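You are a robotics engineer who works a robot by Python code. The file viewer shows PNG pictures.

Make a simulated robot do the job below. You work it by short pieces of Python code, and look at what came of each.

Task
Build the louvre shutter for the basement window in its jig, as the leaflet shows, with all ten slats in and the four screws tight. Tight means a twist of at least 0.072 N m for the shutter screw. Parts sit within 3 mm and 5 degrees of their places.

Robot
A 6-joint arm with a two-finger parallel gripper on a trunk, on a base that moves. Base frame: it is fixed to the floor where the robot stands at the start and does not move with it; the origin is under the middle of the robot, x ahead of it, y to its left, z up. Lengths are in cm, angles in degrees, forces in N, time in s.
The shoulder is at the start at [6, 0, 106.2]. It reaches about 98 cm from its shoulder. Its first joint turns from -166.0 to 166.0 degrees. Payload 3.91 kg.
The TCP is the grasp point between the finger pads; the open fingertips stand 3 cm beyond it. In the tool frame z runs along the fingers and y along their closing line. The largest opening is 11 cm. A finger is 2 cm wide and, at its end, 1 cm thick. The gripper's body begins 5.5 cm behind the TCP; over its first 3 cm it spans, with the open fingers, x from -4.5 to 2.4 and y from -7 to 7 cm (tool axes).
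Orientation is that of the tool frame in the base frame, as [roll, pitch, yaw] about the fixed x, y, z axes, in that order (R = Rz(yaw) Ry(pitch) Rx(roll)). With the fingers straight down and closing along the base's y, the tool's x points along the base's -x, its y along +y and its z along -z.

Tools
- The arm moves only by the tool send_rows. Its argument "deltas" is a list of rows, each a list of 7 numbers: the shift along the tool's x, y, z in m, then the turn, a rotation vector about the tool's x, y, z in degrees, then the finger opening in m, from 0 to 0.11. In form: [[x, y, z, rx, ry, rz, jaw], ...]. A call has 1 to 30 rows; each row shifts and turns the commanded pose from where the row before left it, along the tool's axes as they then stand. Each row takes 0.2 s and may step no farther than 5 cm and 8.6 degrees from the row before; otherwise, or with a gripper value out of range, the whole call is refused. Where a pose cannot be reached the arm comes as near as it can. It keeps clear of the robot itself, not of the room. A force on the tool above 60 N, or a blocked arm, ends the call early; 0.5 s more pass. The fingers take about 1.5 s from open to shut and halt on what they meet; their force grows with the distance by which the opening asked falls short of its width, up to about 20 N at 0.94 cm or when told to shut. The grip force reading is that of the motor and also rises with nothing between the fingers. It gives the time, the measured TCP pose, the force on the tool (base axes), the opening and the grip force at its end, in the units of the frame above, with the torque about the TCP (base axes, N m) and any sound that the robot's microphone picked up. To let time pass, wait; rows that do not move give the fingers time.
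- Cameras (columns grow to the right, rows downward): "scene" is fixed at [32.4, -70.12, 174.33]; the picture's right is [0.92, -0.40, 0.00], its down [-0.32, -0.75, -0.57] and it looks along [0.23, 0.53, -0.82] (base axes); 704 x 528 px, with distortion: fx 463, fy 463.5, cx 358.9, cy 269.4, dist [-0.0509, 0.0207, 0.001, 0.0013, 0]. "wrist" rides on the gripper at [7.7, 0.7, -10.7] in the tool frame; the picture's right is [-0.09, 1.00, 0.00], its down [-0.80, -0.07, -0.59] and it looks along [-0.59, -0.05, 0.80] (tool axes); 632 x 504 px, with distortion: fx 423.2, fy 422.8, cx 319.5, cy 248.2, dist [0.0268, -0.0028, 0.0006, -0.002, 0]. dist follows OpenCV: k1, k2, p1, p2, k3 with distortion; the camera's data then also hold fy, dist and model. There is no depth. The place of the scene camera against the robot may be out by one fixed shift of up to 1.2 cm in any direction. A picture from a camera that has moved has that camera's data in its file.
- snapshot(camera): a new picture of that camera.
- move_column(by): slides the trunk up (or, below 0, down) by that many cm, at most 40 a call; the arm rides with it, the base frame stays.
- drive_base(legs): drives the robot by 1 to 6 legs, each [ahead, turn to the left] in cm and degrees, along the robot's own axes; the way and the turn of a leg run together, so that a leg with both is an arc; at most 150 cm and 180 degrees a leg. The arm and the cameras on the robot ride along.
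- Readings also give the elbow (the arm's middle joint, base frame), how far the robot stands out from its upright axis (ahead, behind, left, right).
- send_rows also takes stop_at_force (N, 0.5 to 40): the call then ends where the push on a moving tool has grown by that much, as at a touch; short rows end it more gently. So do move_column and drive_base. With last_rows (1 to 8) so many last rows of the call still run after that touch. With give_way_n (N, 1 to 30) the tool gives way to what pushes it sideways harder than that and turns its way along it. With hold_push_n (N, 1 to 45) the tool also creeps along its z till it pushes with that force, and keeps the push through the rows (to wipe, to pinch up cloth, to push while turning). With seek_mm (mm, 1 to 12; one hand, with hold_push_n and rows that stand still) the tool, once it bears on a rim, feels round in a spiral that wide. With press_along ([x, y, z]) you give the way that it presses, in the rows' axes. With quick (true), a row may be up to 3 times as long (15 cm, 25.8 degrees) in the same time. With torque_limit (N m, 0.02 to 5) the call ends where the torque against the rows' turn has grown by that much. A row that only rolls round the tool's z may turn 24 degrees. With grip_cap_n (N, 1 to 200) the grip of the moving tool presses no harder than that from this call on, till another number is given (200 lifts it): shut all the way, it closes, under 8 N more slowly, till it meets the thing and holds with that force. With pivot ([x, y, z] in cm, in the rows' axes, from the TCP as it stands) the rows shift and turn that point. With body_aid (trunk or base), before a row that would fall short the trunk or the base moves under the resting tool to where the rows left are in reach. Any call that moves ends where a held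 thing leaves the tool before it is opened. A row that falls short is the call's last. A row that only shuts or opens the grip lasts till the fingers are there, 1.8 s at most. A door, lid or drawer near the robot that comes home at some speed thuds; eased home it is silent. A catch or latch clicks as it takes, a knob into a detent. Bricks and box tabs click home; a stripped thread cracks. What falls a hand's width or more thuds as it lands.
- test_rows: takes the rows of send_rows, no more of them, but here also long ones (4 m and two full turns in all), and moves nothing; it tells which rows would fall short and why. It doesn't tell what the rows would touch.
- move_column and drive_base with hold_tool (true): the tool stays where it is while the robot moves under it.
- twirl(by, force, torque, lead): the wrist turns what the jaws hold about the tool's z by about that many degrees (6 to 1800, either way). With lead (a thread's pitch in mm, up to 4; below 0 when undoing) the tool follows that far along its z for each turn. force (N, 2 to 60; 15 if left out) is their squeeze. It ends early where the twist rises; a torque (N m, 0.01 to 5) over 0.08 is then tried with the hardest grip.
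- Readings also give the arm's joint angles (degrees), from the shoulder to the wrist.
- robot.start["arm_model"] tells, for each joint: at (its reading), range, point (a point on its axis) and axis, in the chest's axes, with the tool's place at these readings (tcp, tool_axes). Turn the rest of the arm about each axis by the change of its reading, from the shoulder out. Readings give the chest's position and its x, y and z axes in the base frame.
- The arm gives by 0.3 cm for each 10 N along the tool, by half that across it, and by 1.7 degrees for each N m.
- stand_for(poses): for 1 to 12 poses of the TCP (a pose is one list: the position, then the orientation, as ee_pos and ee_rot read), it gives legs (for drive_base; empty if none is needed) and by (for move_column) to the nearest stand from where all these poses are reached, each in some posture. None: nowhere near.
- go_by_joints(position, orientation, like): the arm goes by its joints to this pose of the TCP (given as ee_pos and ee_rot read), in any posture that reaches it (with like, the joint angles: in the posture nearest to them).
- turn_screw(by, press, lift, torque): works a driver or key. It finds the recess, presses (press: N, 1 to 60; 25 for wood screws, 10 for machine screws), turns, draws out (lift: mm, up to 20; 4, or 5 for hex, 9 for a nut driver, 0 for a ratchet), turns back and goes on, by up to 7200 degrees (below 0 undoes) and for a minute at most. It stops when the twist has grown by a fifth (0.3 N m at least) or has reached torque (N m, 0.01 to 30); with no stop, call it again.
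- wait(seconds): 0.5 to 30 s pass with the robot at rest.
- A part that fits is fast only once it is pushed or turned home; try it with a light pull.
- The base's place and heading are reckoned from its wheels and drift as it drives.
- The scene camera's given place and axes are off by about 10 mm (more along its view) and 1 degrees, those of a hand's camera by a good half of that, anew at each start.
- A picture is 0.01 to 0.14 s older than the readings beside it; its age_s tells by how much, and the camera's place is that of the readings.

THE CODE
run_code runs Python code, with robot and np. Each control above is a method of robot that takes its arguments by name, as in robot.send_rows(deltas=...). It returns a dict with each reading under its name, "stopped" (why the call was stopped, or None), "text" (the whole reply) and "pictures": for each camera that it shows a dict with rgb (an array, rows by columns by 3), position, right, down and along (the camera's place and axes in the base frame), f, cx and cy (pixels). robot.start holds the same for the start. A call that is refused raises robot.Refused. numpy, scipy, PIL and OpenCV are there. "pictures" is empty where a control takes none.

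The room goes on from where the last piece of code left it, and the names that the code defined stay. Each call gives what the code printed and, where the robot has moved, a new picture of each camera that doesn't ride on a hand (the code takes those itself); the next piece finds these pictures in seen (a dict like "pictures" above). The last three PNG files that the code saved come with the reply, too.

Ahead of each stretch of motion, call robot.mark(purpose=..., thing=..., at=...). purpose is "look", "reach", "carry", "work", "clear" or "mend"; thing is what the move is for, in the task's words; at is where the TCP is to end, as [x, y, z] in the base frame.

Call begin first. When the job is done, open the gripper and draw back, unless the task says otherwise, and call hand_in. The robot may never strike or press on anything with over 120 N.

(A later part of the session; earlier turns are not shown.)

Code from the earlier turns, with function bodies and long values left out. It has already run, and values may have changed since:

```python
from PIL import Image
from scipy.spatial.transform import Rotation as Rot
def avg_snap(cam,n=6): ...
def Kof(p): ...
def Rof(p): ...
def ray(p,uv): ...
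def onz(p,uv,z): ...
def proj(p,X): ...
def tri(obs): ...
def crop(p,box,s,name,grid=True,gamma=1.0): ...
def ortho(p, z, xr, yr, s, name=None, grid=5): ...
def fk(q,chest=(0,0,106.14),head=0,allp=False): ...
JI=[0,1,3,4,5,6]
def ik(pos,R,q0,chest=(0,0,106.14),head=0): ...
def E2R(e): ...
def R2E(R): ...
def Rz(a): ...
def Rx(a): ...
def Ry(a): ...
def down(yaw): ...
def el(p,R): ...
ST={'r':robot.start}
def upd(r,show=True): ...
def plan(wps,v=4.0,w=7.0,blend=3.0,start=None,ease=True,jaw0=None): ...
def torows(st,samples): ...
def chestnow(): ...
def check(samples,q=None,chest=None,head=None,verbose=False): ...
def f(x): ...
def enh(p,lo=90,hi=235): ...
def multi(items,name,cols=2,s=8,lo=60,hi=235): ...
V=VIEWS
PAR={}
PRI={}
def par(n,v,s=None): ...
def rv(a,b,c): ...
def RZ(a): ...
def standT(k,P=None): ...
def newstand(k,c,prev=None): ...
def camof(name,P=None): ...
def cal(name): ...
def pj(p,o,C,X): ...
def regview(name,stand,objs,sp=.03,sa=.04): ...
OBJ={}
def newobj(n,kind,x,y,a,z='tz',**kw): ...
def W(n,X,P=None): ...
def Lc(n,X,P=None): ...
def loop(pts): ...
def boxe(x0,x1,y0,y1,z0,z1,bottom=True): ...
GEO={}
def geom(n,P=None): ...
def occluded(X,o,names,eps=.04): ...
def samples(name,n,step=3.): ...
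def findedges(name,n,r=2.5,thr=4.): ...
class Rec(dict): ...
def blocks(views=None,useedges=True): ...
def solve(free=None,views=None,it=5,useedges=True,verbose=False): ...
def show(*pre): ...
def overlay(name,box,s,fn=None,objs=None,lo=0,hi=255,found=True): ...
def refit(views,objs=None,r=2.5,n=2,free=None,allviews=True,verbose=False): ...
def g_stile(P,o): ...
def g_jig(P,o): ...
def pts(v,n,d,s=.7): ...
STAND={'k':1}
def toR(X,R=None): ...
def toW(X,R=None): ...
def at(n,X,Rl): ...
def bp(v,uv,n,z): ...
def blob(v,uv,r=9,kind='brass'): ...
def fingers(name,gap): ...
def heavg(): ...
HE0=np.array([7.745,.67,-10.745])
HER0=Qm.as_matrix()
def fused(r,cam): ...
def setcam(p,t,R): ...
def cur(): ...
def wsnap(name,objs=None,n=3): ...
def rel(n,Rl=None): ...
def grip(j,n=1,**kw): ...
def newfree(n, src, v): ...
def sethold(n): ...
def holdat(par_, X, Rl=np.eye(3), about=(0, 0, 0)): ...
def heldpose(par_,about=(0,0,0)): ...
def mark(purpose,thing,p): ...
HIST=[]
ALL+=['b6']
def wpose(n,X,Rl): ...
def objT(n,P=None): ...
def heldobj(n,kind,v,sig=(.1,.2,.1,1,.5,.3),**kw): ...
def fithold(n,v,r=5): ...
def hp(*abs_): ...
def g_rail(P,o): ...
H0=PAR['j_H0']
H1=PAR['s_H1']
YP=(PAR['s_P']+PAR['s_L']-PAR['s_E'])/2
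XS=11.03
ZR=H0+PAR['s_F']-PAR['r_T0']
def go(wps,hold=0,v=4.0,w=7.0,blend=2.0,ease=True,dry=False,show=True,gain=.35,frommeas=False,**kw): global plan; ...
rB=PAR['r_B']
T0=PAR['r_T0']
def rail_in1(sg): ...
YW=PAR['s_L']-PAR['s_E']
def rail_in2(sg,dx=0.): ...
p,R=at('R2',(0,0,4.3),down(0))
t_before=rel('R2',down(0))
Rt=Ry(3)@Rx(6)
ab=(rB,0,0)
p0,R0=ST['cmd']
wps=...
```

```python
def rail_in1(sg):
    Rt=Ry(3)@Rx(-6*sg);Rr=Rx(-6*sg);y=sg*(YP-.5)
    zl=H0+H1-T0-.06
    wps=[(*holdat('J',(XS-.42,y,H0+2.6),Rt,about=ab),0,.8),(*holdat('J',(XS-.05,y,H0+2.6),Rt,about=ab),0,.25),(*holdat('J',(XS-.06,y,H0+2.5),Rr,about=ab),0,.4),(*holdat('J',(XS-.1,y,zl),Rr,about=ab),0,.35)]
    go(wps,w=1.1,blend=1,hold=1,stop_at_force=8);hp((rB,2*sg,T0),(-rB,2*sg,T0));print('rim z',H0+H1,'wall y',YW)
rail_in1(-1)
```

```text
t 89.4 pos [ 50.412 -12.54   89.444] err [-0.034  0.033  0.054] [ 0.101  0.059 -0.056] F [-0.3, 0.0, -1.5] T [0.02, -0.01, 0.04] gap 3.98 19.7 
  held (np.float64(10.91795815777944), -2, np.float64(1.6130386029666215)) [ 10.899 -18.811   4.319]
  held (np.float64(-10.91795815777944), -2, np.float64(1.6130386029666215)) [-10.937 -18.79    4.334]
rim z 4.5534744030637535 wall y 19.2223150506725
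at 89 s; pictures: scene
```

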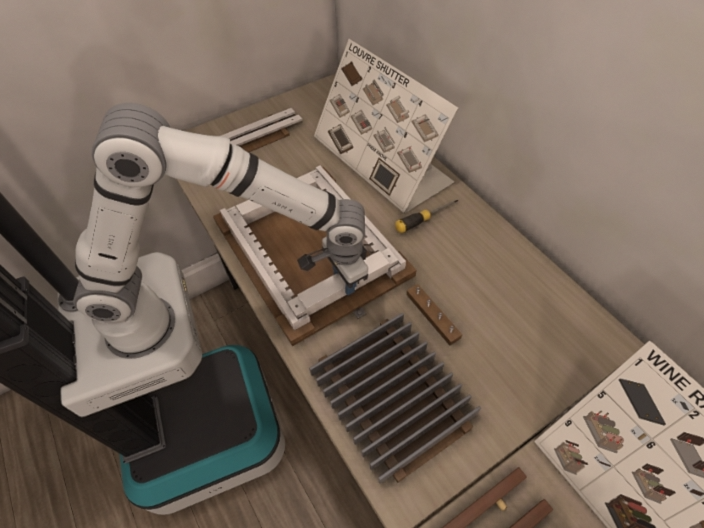

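```python
rail_in2(-1)
```

```text
t 92.8 pos [ 50.486 -12.696  87.874] err [ 0.044 -0.075  0.462] [-0.08  -0.065 -0.073] F [0.7, -0.3, 1.1] T [-0.08, 0.0, 0.03] gap 3.98 20.2 STOP stopped in row 13: the force on the tool changed by as much 
  held (np.float64(10.91795815777944), -2, np.float64(1.6130386029666215)) [ 10.948 -19.292   2.969]
  held (np.float64(-10.91795815777944), -2, np.float64(1.6130386029666215)) [-10.888 -19.264   2.949]
floor z 2.9433514792001603
at 93 s; pictures: scene
```

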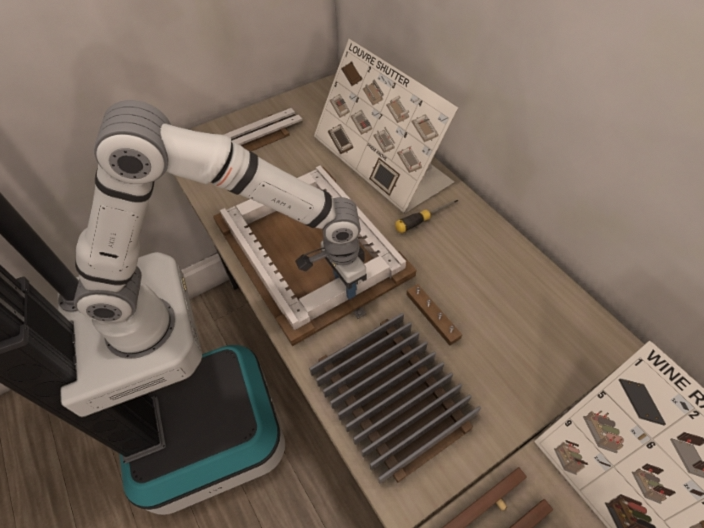

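```python
c=cal('S1');tz=PAR['tz']
print(Lc('J',onz(c,[(309.8,369),(402.5,313.5),(379.3,478.5),(479,407)],tz+3.8)))
p0,R0=cur()
p1,R1=at('J',(-3,-29,21),down(0))
mark('clear','second rail',p1)
grip(5.6)
go([(p0+[0,0,6],ST['cmd'][1],5.6,3),(p1,R1,1.6)],hold=1)
newobj('RL','rail',0.05,17.19,0,z=lambda P:P['j_H0']+P['s_F']-P['r_T0']+P['RL_z'],parent='J');newobj('RR','rail',0,-17.2,0,z=lambda P:P['j_H0']+P['s_F']-P['r_T0']+P['RR_z'],parent='J');par('RL_z',0,.1);par('RR_z',0,.1)
FR=['J','B1','A1','RL','RR']
wsnap('k0',FR);overlay('k0',(0,0,632,330),2,'a.png')
```

```text
[[-16.867 -30.555   3.8  ]
 [  6.635 -30.485   3.8  ]
 [-16.886 -55.694   3.8  ]
 [  6.613 -55.63    3.8  ]]
pos [50.3, -12.72, 87.96] rot [179.9, 0.0, -169.7] F [0.3, 1.0, 0.1] T [0.01, 0.0, 0.0] gap 5.59 gf 0.0 stop None
   > mean force: [0.23, 0.12, 0.11]
   > joints allow a turn about the tool's z of: [190.0, -140.0]
t 95.7 pos [ 49.48  -24.777 103.374] err [-0.111  0.009  0.231] [-0.003 -0.115  0.012] F [-0.2, -1.7, -0.5] T [-0.04, -0.02, -0.02] gap 2.12 0.0
at 96 s; pictures: scene, a.png
```

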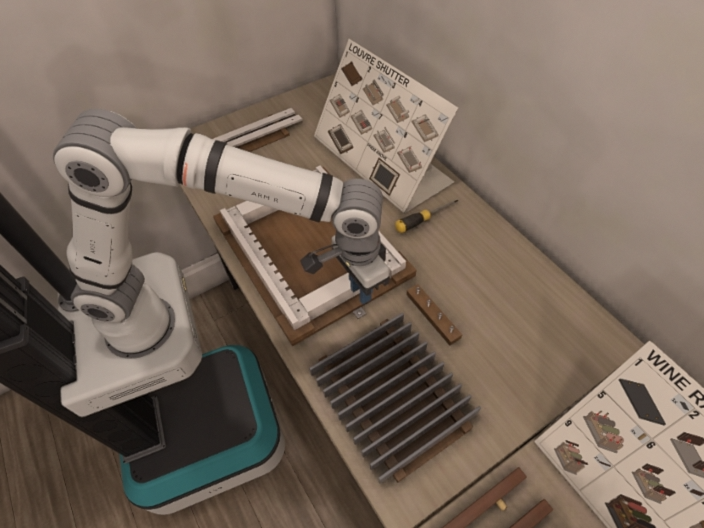

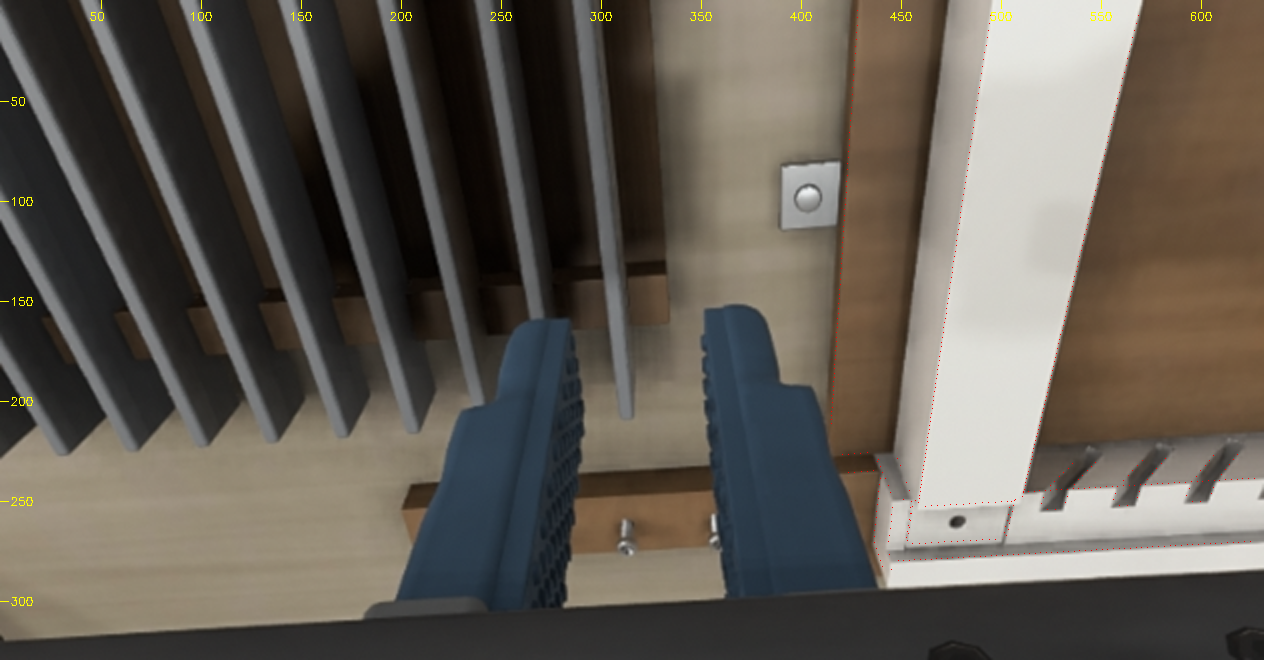

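```python
ALL.append('k0')
pts('k0','RR',{'(r_I,0,r_T1)':blob('k0',(478,260),7,'dark')},.3)
refit(['k0'],r=4,n=2,free=['k0','RR'],allviews=False);refit(['k0'],n=1);show('k0','RR')
multi([(V['k0'],(130,150,330,235)),(V['w0'],(270,110,470,195)),(V['a3'],(0,230,200,315))],'a.png',cols=1,s=7,lo=10,hi=170)
```

```text
k0_x=-0.006(0.04) k0_y=0.016(0.03) k0_z=-0.051(0.03) k0_a=-0.028(0.03) k0_b=0.007(0.04) k0_c=0.045(0.03)
RR_x=0.034(0.05) RR_y=-17.231(0.03) RR_a=-0.016(0.06) RR_z=0.105(0.06)
at 96 s; pictures: a.png
```

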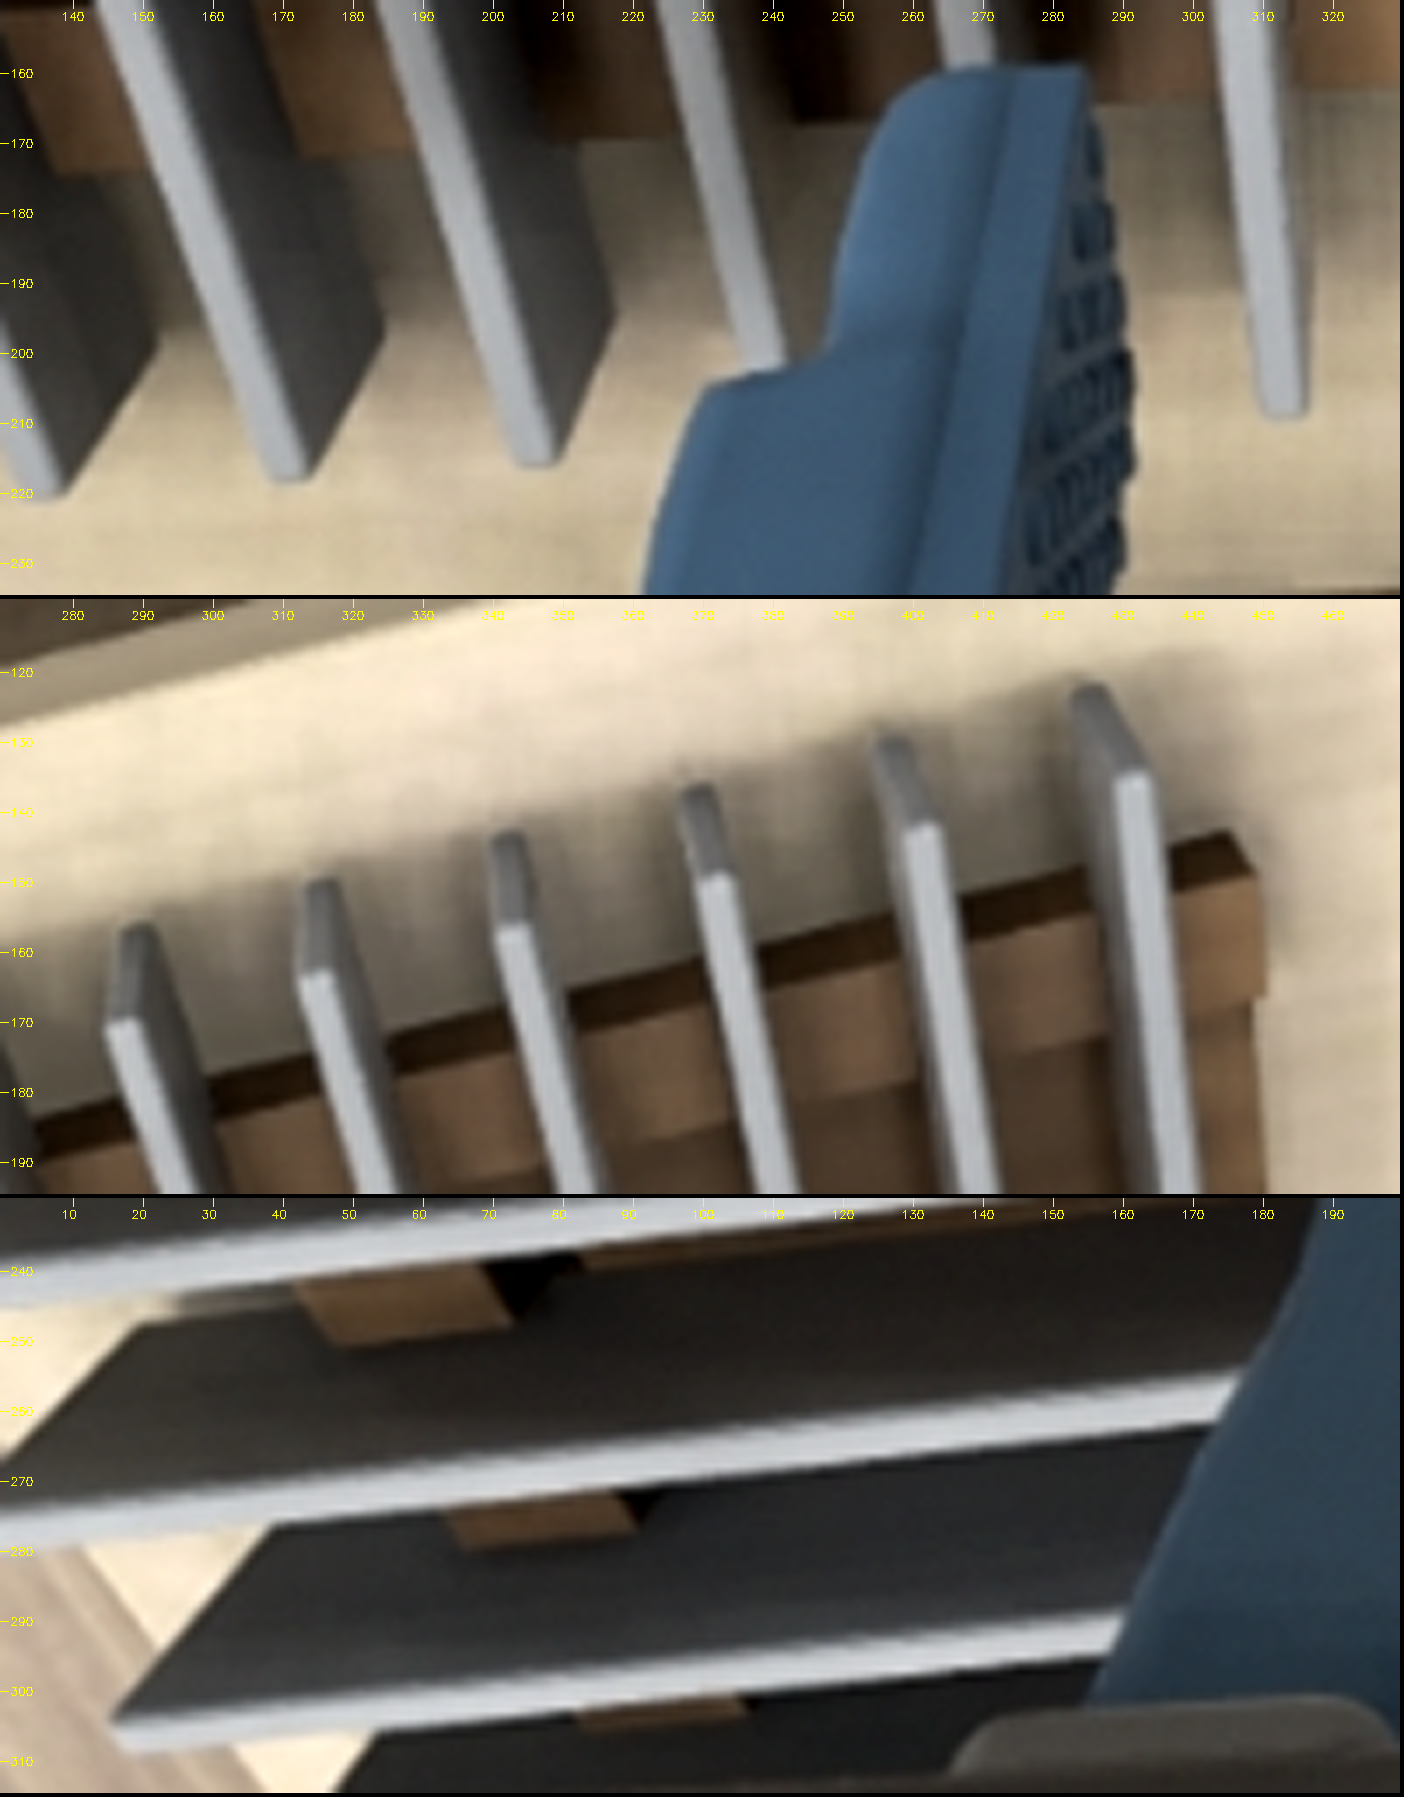

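```python
for n,v,s in [('L',11.9,.5),('T',.25,.1),('H',3,.5),('p',2.8,.2),('z',.8,.5)]: par('t_'+n,v,s)
def g_slat(P,o):
    b=(-P['t_L'],P['t_L'],-P['t_T'],P['t_T'],0,P['t_H']);return boxe(*b),[b]
GEO['slat']=g_slat
def g_rack(P,o):
    E=[];B=[]
    for k in o.get('ks',range(10)):
        y=-k*P['t_p'];x=P['u%d_x'%k];y+=P['u%d_y'%k]
        b=(x-P['t_L'],x+P['t_L'],y-P['t_T'],y+P['t_T'],P['t_z'],P['t_z']+P['t_H']);E+=boxe(*b,bottom=False);B.append(b)
    return E,B
GEO['rack']=g_rack
for k in range(10): par('u%d_x'%k,0,.05);par('u%d_y'%k,0,.02)
newobj('K','rack',-5.1,-30.5,0,z=lambda P:0.,parent='J')
top=lambda s,k:'(%d*t_L,-%d*t_p,t_z+t_H)'%(s,k);bot=lambda s,k,e=0:'(%d*t_L,-%d*t_p+%d*t_T,t_z)'%(s,k,e)
pts('w0','K',{top(-1,0):(431.3,134.3),top(-1,1):(401,141.3),top(-1,2):(372,148.5),top(-1,3):(342.6,156),top(-1,4):(314.7,162.6),top(-1,5):(287,169.3),bot(-1,0):(425,121.7),bot(-1,3):(342,142.7),bot(-1,5):(289.5,155.7)})
pts('k0','K',{top(1,0):(313,209.5),top(1,3):(206.3,216.3),top(1,4):(171,218.3),top(1,5):(136.5,221),bot(1,3,1):(217.7,194.5),bot(1,4,1):(184.7,196.5),bot(1,5,1):(152.5,199)})
pts('jig0','K',{top(1,0):(59.5,229.5),bot(1,0,1):(76,213.5)})
solve(free=['t','K'],it=5);show('t','K')
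for v in ('w0','k0','jig0'): V[v]['objs'].append('K')
V['a3']['objs']=['K','Ah3'];
st=STAND['k'];heldobjs=dict(OBJ['Ah']);Rk,tk=standT(2);heldobjs['T0']=(Rk@OBJ['Ah']['T0'][0],Rk@OBJ['Ah']['T0'][1]+tk);OBJ['Ah3']=heldobjs
for c in ('x','y','z','rx','ry','a'): par('Ah3_'+c,PAR['Ah_'+c],.01)
ALL.append('a3')
refit(['w0','k0','jig0','a3'],objs=['K'],n=3,r=2);show('t','K','k0','a3','w0','k2');print([round(PAR['u%d_x'%k],2) for k in range(10)],[round(PAR['u%d_y'%k],2) for k in range(10)])
overlay('k0',(0,0,340,240),4,'a.png',objs=['K']);overlay('a3',(0,0,300,320),4,'b.png',objs=['K'])
S=avg_snap('scene',8);crop(S,(290,190,410,330),9,'c.png',gamma=.8)
```

```text
t_L=11.868(0.02) t_T=0.228(0.04) t_H=3.291(0.06) t_p=2.793(0.01) t_z=0.485(0.10)
K_x=-5.014(0.05) K_y=-30.372(0.03) K_a=-0.026(0.10)
t_L=11.867(0.01) t_T=0.258(0.00) t_H=3.302(0.05) t_p=2.801(0.00) t_z=0.460(0.06)
K_x=-4.999(0.02) K_y=-30.397(0.02) K_a=-0.019(0.03)
k0_x=0.006(0.03) k0_y=0.021(0.03) k0_z=-0.044(0.02) k0_a=-0.047(0.03) k0_b=-0.005(0.03) k0_c=0.039(0.02)
a3_x=-0.022(0.04) a3_y=0.014(0.03) a3_z=0.018(0.03) a3_a=0.017(0.04) a3_b=0.013(0.04) a3_c=0.009(0.03)
w0_x=-0.015(0.03) w0_y=0.044(0.03) w0_z=-0.004(0.03) w0_a=0.017(0.03) w0_b=0.027(0.03) w0_c=-0.008(0.03)
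k2_x=0.139(0.04) k2_y=0.042(0.05) k2_a=-0.021(0.03) k2_z=0.014(0.03)
[np.float64(0.0), np.float64(0.01), np.float64(0.01), np.float64(0.03), np.float64(0.01), np.float64(-0.0), np.float64(-0.0), np.float64(-0.0), np.float64(0.0), np.float64(-0.0)] [np.float64(-0.01), np.float64(-0.0), np.float64(-0.01), np.float64(-0.01), np.float64(-0.01), np.float64(-0.0), np.float64(-0.01), np.float64(-0.01), np.float64(-0.0), np.float64(0.01)]
at 96 s; pictures: a.png, b.png, c.png
```

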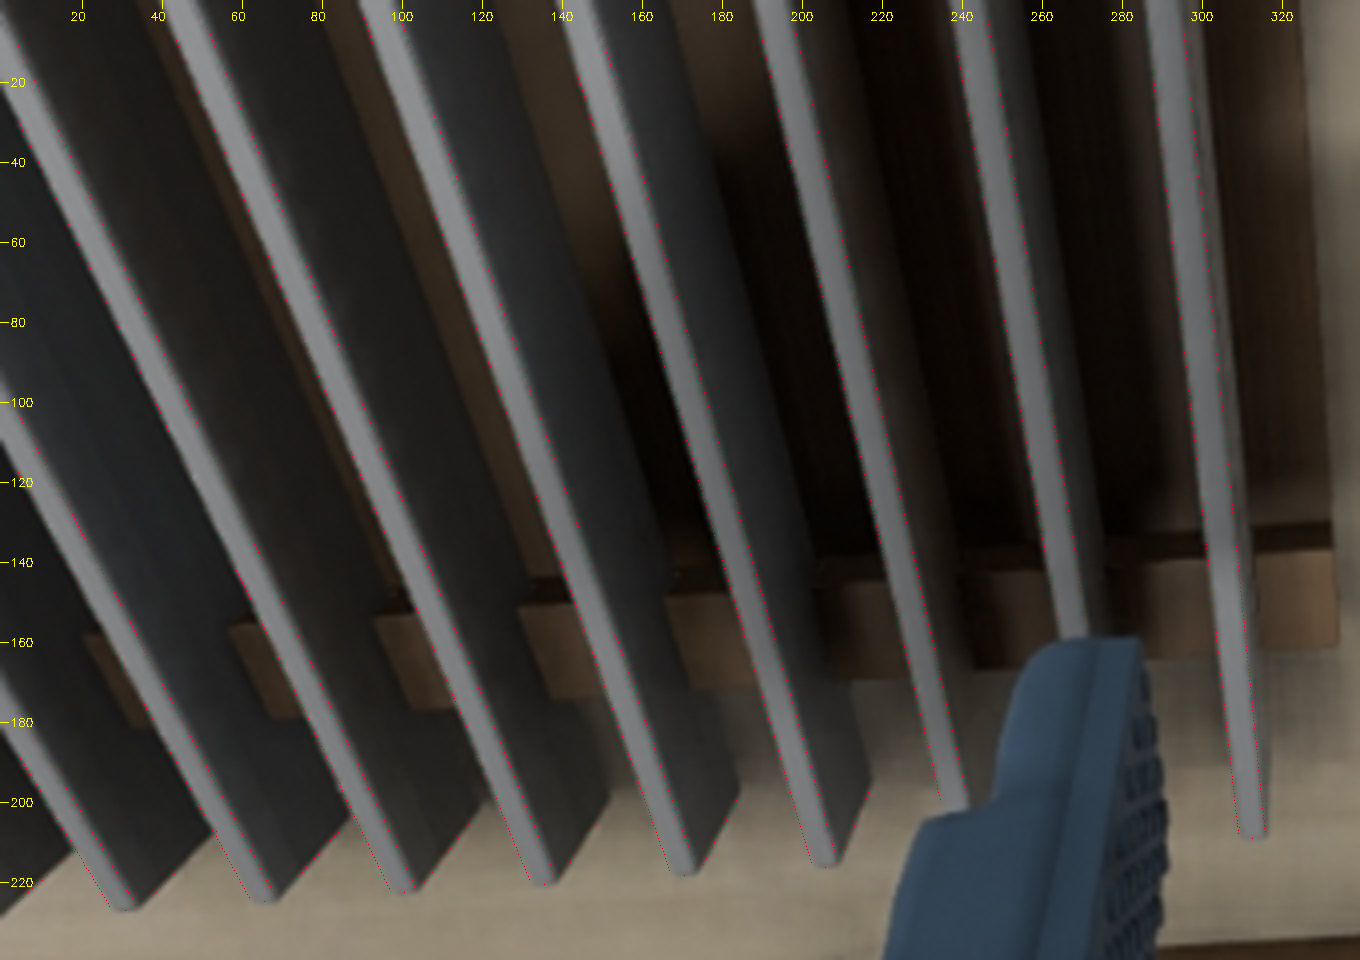

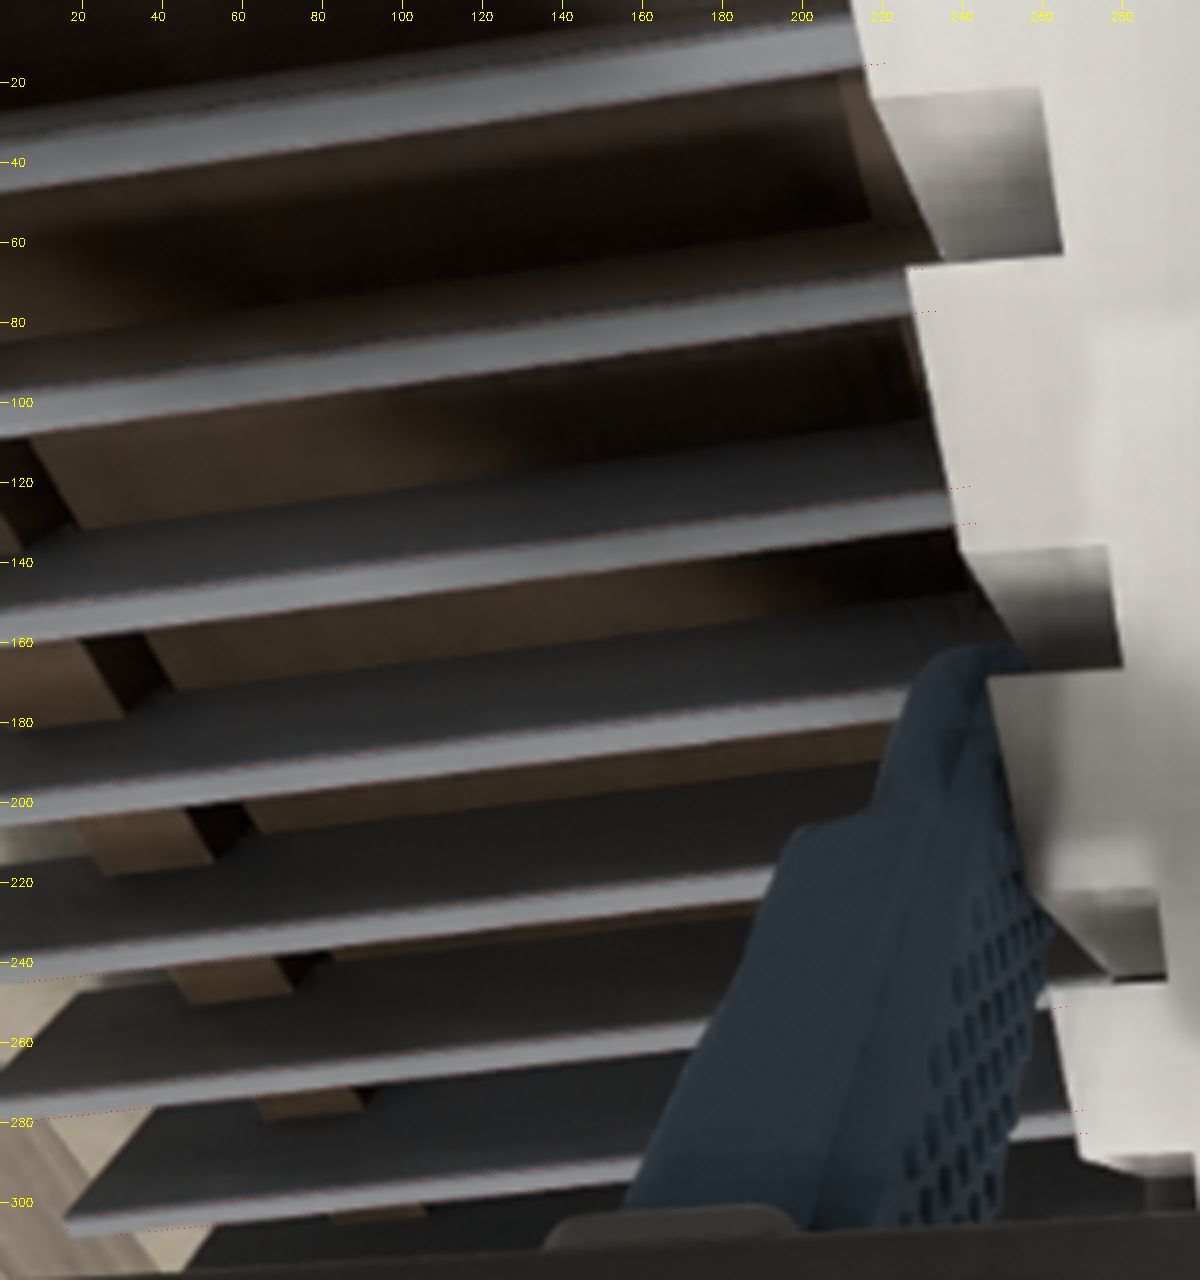

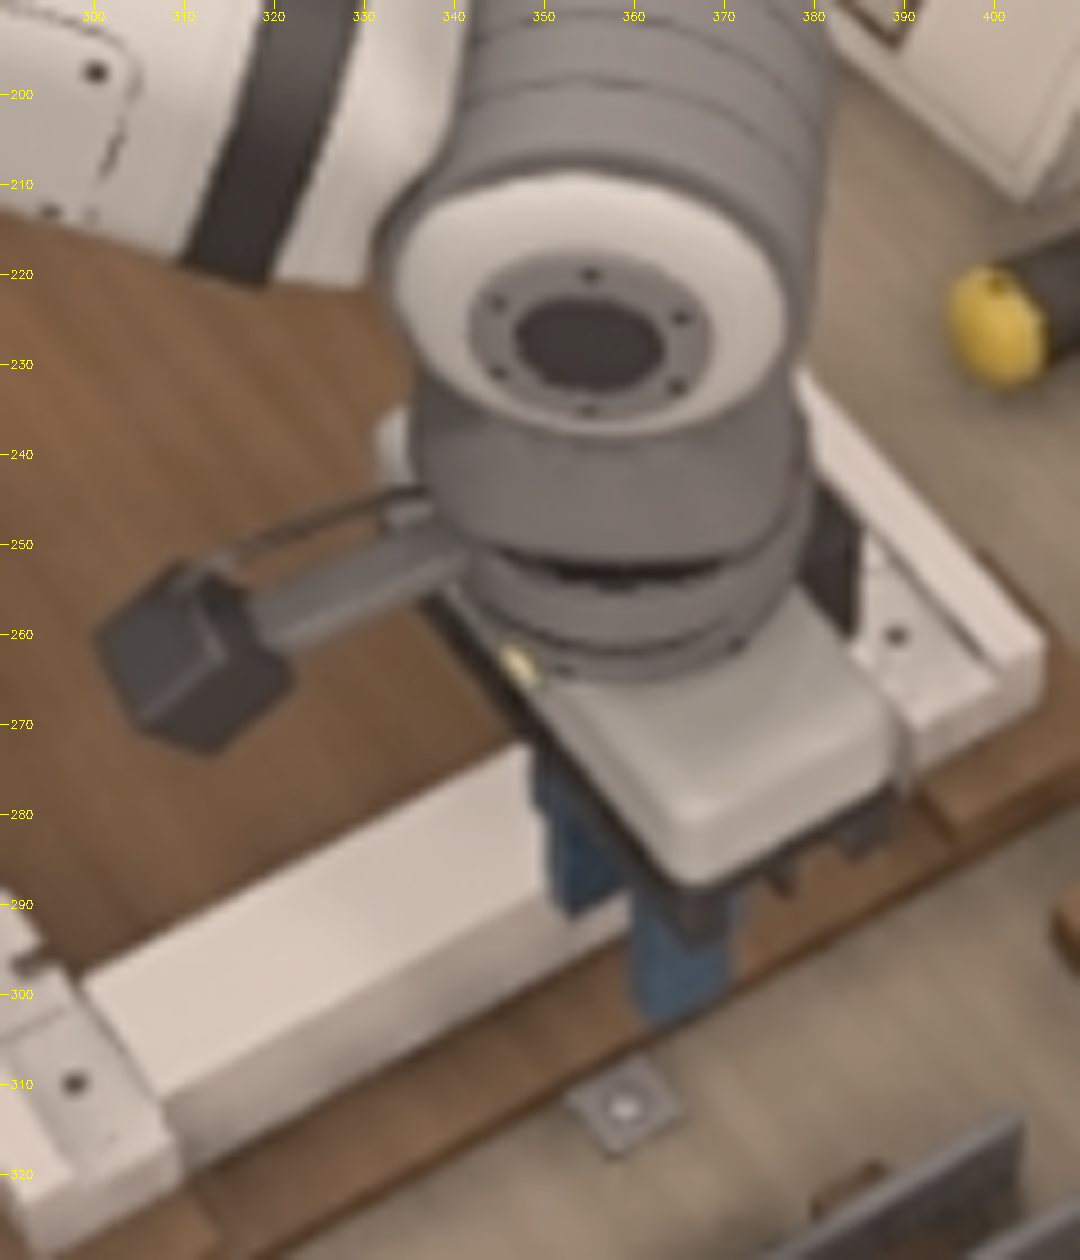

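```python
def onplane(v,uv,n,axis,val):
    c=cal(v);R,t=objT(n);d=ray(c,uv)@R;o=(c['position']-t)@R
    return o+d*((val-o[axis])/d[:,axis:axis+1])
X=onplane('a4',[(112.7,262.7),(113,271),(126,291),(126.7,299.5)],'B1',0,0);print(X)
for x,k in zip(X,(9,9,8,8)):
    d=x[1:]-[PAR['q_y0']-k*PAR['q_p'],PAR['s_H1']];print('along',(d[0]-d[1])*.7071,'perp',(d[0]+d[1])*.7071)
Cm=None
for i,h in enumerate(HIST):
    (p0,R0),(P,R,_)=h['start'],h['s'][-1]
    if Cm is None: Cm=(p0,R0);print('--- new chain')
    Cm=(Cm[0]+Cm[1]@R0.T@(P-p0),Cm[1]@R0.T@R)
    m=h['meas'];r=h['r']
    if r['stopped']: Cm=None;continue
    ch=np.array(r['chest position']);qc,_=ik(Cm[0],Cm[1],r['joint angles'],ch,0);qm,_=ik(m[0],m[1],r['joint angles'],ch,0)
    s=h['s'];qp,_=ik(s[max(0,len(s)-4)][0],s[max(0,len(s)-4)][1],r['joint angles'],ch,0);qe,_=ik(P,R,r['joint angles'],ch,0)
    print(i,len(s),'dp',(m[0]-Cm[0]).round(2),'dr',np.degrees(Rot.from_matrix(m[1]@Cm[1].T).as_rotvec()).round(2),'dq',(qm-qc)[JI].round(2),'last',(qe-qp)[JI].round(1))
```

```text
[[  0.    -11.241   0.601]
 [  0.    -10.775   0.984]
 [  0.     -8.489   0.617]
 [  0.     -7.948   0.985]]
along 3.623629445349432 perp -0.2949318540392218
along 3.6822158610558327 perp 0.3049312993536351
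along 3.578304789327747 perp -0.31685333789409026
along 3.700222240463792 perp 0.32549717474013135
--- new chain
--- new chain
--- new chain
2 6 dp [-0.19 -0.   -0.08] dr [-0.62  0.5  -0.08] dq [-0.32  0.14 -0.07 -2.71  0.56  3.06] last [-0.   0.1 -0.5  0.1  0.4 -0. ]
--- new chain
4 7 dp [ 0.03 -0.22  0.  ] dr [-0.2  -0.02  0.41] dq [ 0.21  0.01 -0.03 -0.38  0.01 -0.29] last [ 5.2 -6.3 -3.5  1.6  9.5 -6.8]
5 15 dp [ 0.23  0.06 -0.04] dr [ 0.13 -0.1   0.44] dq [-0.09  0.26 -0.51  0.24  0.23 -0.52] last [ 0.   4.9 -1.5 -0.  -3.4  0. ]
6 6 dp [ 0.2  -0.13 -0.2 ] dr [ 0.15 -0.05  0.44] dq [ 0.06  0.52 -0.71  0.18  0.22 -0.62] last [-0.  -5.2  0.1 -0.   5.1  0. ]
7 26 dp [-19.14  -0.18  -0.18] dr [0.2  0.01 0.22] dq [  6.69 -25.6   41.36   0.12 -15.74  -6.82] last [ -0.7  -2.    2.9  -0.   -1.  -14.5]
8 11 dp [-19.35  -0.26  -0.13] dr [ 0.17 -0.08  0.33] dq [ -0.59 -23.15  33.38   0.66 -10.31  -0.51] last [-2.6  1.6  3.   0.5 -4.6  2.1]
9 8 dp [-19.21  -0.19  -0.11] dr [ 0.41 -0.06  0.35] dq [ -0.91 -22.12  33.38   0.52 -11.34   0.24] last [-1.4  0.7  0.6 -2.8 -1.5  3.6]
--- new chain
11 10 dp [-0.25 -0.01  0.02] dr [-0.09  0.24  0.24] dq [-0.14 -0.2   0.19  0.04  0.26 -0.12] last [ -7.2   3.3 -10.7   0.1   7.3   7.3]
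12 15 dp [-0.23  0.09 -0.17] dr [-0.37  0.43  0.17] dq [-0.24  0.18 -0.   -0.02  0.39  0.07] last [-1.2  3.6 -3.9 -0.   0.3 15. ]
13 7 dp [-0.49  0.03 -0.23] dr [-0.08  0.44  0.33] dq [-0.27 -0.07  0.57  0.28 -0.1  -0.25] last [ 0.   4.   2.9  0.  -6.9 -0. ]
14 10 dp [-0.28  0.09 -0.11] dr [-0.18  0.32  0.22] dq [-0.27 -0.    0.22  0.02  0.15  0.02] last [ 2.4 -0.9  3.5 -1.5 -1.7 -1.4]
15 11 dp [-0.25  0.08 -0.21] dr [0.04 0.19 0.2 ] dq [-0.18  0.02  0.36  0.14 -0.25 -0.1 ] last [-0.   0.4  0.3 -0.1 -0.7  0.1]
--- new chain
17 15 dp [-0.02  0.11  0.13] dr [ 0.29  0.1  -0.03] dq [ 0.01 -0.07 -0.09  0.34  0.02 -0.19] last [ 0.   1.7  1.1  0.  -2.8  0. ]
18 19 dp [-0.11 -0.11  0.04] dr [-0.12 -0.01  0.22] dq [ 0.11 -0.14  0.13 -0.16 -0.02 -0.23] last [ 4.8  4.  -2.1  3.4 -0.1 -6.6]
19 11 dp [-0.08  0.01  0.03] dr [0.13 0.08 0.01] dq [ 0.05 -0.07  0.06  0.11  0.13 -0.13] last [ 0.   0.4  0.3  0.1 -0.7 -0.1]
--- new chain
21 9 dp [-0.11  0.01  0.23] dr [-0.   -0.11  0.01] dq [ 0.07 -0.28  0.04  0.05  0.14 -0.1 ] last [ 3.1  0.7 -4.7 -0.   4.  -3.1]
at 96 s; pictures: none, as the robot has not moved
```

```python
def HEc():
    return HE0+HER0@np.array([PAR['he_x'],PAR['he_y'],PAR['he_z']]),HER0@rv(PAR['he_a'],PAR['he_b'],PAR['he_c'])
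def toolcam():
    o,C=HEc();q=dict(V['k0']);q['position']=o;q['right'],q['down'],q['along']=C.T;return q
def ontool(uv,axis,val):
    c=toolcam();d=ray(c,uv);o=c['position'];return o+d*((val-o[axis])/d[:,axis:axis+1])
g=V['jig0']['rgb'].astype(float);m=(g[...,2]>g[...,0]*1.2+3)
for v in range(146,262,8):
    us=np.where(m[v,470:])[0]+470;print(v,us.max(),ontool([(us.max()+.5,v)],0,1.0)[0].round(2))
print(ontool([(484,144.3)],0,1),ontool([(475.7,194)],0,-1),ontool([(158.3,168.3)],0,1),ontool([(174,214.5)],0,-1));print(HEc()[0])
print(ontool([(484,144.3),(475.7,194),(158.3,168.3),(174,214.5)],2,3))
```

```text
146 512 [1.   6.41 2.52]
154 521 [1.   6.46 1.88]
162 528 [1.   6.45 1.3 ]
170 534 [1.   6.42 0.76]
178 540 [1.   6.39 0.26]
186 570 [ 1.    6.96 -0.31]
194 578 [ 1.    6.96 -0.75]
202 586 [ 1.    6.96 -1.17]
210 592 [ 1.    6.92 -1.56]
218 599 [ 1.    6.9  -1.93]
226 608 [ 1.    6.92 -2.28]
234 618 [ 1.    6.96 -2.62]
242 626 [ 1.    6.96 -2.93]
250 631 [ 1.    6.91 -3.23]
258 631 [ 1.    6.75 -3.5 ]
[[1.    5.583 2.828]] [[-1.     5.631  2.993]] [[ 1.    -5.594  2.815]] [[-1.    -5.674  2.984]]
[  7.124   0.61  -10.727]
[[ 0.922  5.646  3.   ]
 [-1.004  5.634  3.   ]
 [ 0.916 -5.678  3.   ]
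 [-1.009 -5.681  3.   ]]
at 96 s; pictures: none, as the robot has not moved
```

```python
AV=np.array([0,1,-1])/2**.5;NV=np.array([0,1,1])/2**.5;XV=np.array([1.,0,0])
def slotO(k):
    return np.array([(PAR['B1_x']+PAR['A1_x'])/2,PAR['q_y0']-k*PAR['q_p']+(PAR['B1_y']+PAR['A1_y'])/2,PAR['j_H0']+PAR['s_H1']])
def slatpose(k,s,e=0,x=0,tilt=0,ang=45):
    L=PAR['t_L'];return holdat('J',slotO(k)+s*AV+e*NV+(x+L)*XV,Rx(ang)@Ry(tilt),about=(L,0,0))
def slatstate(k):
    L=PAR['t_L'];out=[]
    for sg in(1,-1):
        d=heldpose('J',(sg*L,0,0))[0]-slotO(k);out.append('s %.2f e %.2f x %.2f'%(d@AV,d@NV,d[0]-sg*L))
    print('  far:',out[0],'| near:',out[1],'| ang',heldpose('J')[1].round(2))
def rackpose(k,g,up=0):
    return at('K',(PAR['u%d_x'%k],-k*PAR['t_p'],PAR['t_z']+PAR['t_H']-g+3+up),down(0))
def takeslat(k,g):
    t1=rel('K',down(0));grip(0);t2=rel('K',down(0))
    x=(t1[0]+t2[0])/2-[PAR['u%d_x'%k],-k*PAR['t_p'],PAR['t_z']];r=(t1[1]+t2[1])/2
    print('  grip',x,r)
    ST['hold']=(np.array([x[0],0,x[2]]),Ry(r[1])@down(0))
p,R=rackpose(0,1.2);mark('reach','slat 1',p)
go([(p+[0,0,4],R,1.5),(p,R,1.5,2)],hold=1)
wsnap('t0',['K']);overlay('t0',(0,0,632,330),2,'a.png')
print(rel('K',down(0)))
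```

```text
t 97.4 pos [ 47.769 -26.48   87.59 ] err [-0.111  0.069 -0.098] [ 0.122  0.12  -0.001] F [0.7, -0.1, 0.4] T [0.07, -0.01, 0.01] gap 1.57 0.1 
(array([-0.093,  0.087,  5.464]), array([ 0.142,  0.096, -0.001]))
at 97 s; pictures: scene, a.png
```

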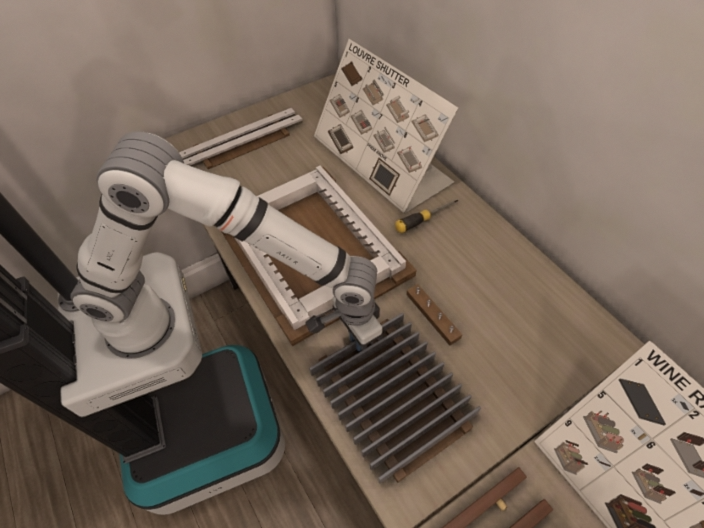

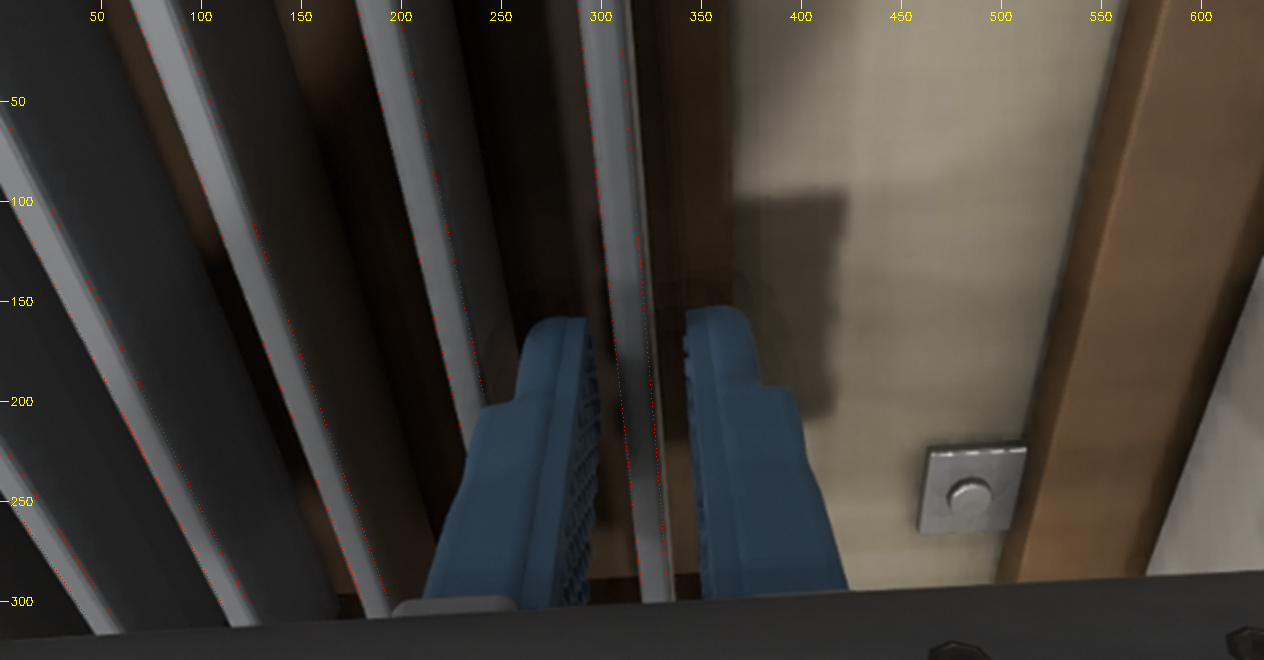

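```python
takeslat(0,1.2)
mark('carry','slat 1',slatpose(0,3.5)[0])
p0,R0=ST['cmd']
wps=[(p0+[0,0,6.5],R0,0,3),(*slatpose(0,-8.5,.1,-.3,2),0,4.5),(*slatpose(0,-7,.1,-.3,2),0,3)]
go(wps,dry=True);go(wps,hold=1);slatstate(0)
wsnap('t1',FR);heldobj('T1h','slat','t1',sig=(.02,.1,.1,2,1,.5));fithold('T1h','t1',4);overlay('t1',(0,0,632,330),2,'a.png')
```

```text
pos [47.75, -26.51, 87.52] rot [179.9, -0.1, -169.8] F [-0.1, -0.6, 0.3] T [0.02, 0.01, -0.01] gap 0.49 gf 19.9 stop None
   > mean force: [0.01, -0.23, -0.07]
   > joints allow a turn about the tool's z of: [210.0, -130.0]
  grip [-0.092  0.062  4.997] [0.128 0.083 0.   ]
rows 12 ik worst 0.00 qmin [  8.  19.   0. 101.   0.  50. -42.] qmax [ 31.  27.   0. 112.  43.  75. -41.] maxstep [3. 2. 0. 1. 6. 4. 0.]
every row is in reach
t 101.3 pos [46.49   7.082 95.393] err [-0.168  0.024 -0.139] [-0.14  -0.06   0.145] F [0.8, 0.8, -0.3] T [-0.02, -0.02, 0.02] gap 0.49 19.8 
  far: s -6.85 e 0.05 x -0.47 | near: s -7.71 e 0.00 x -0.45 | ang [44.84  1.92  0.93]
T1h_x=-0.000(0.02) T1h_y=-0.039(0.01) T1h_z=0.005(0.10) T1h_rx=0.490(0.26) T1h_ry=-0.113(0.99) T1h_a=-0.435(0.11)
at 101 s; pictures: scene, a.png
```

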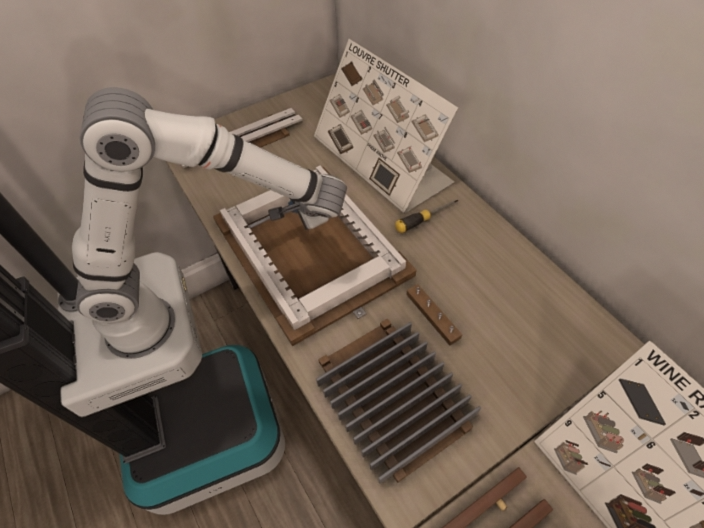

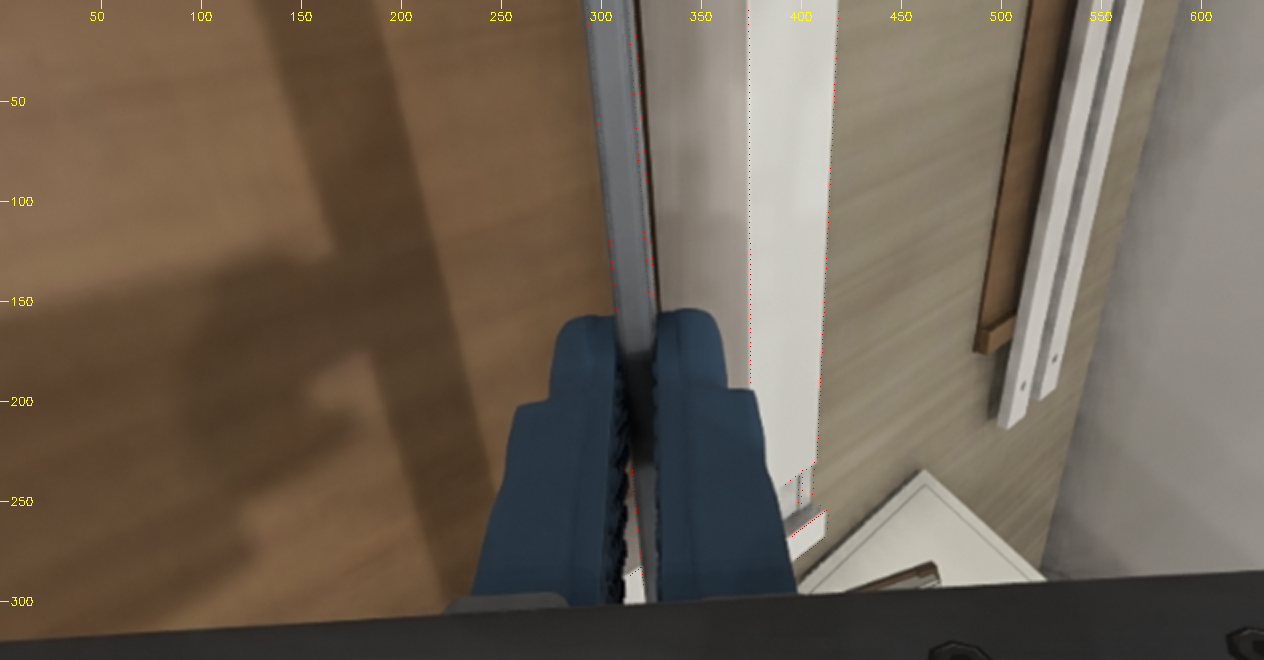

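```python
ALL.append('t1');PRI['RL_z']=(0,.02);PRI['RR_z']=(0,.02);PRI['RL_y']=(17.19,.04);PRI['RL_a']=(0,.1);PRI['RL_x']=(.05,.05)
refit(['t1'],n=2);show('he','tz','k2','RL','t1','A1','B1');print(HEc()[0])
heldobj('T1g','slat','t1');OBJ['T1g']['nofit']=True
a=overlay('t1',(280,0,350,170),8,objs=['T1g'],lo=20,hi=200);b=overlay('t1',(360,150,430,320),8,objs=FR)
Image.fromarray(np.hstack([a,b])).save('a.png')
```

```text
he_x=-0.002(0.02) he_y=0.401(0.05) he_z=0.511(0.07) he_a=-0.135(0.02) he_b=-0.007(0.02) he_c=-0.408(0.03)
tz=81.981(0.08)
k2_x=0.146(0.04) k2_y=0.044(0.05) k2_a=-0.020(0.03) k2_z=0.015(0.03)
RL_x=0.081(0.03) RL_y=17.215(0.03) RL_a=0.006(0.08) RL_z=0.021(0.02)
t1_x=0.028(0.03) t1_y=0.011(0.04) t1_z=-0.005(0.04) t1_a=-0.016(0.04) t1_b=-0.018(0.04) t1_c=0.008(0.04)
A1_x=-11.035(0.03) A1_y=-0.041(0.01) A1_a=179.963(0.11) A1_z=0.001(0.01)
B1_x=11.036(0.01) B1_y=0.020(0.00) B1_a=0.021(0.02) B1_z=-0.006(0.01)
[  7.121   0.613 -10.573]
at 101 s; pictures: a.png
```

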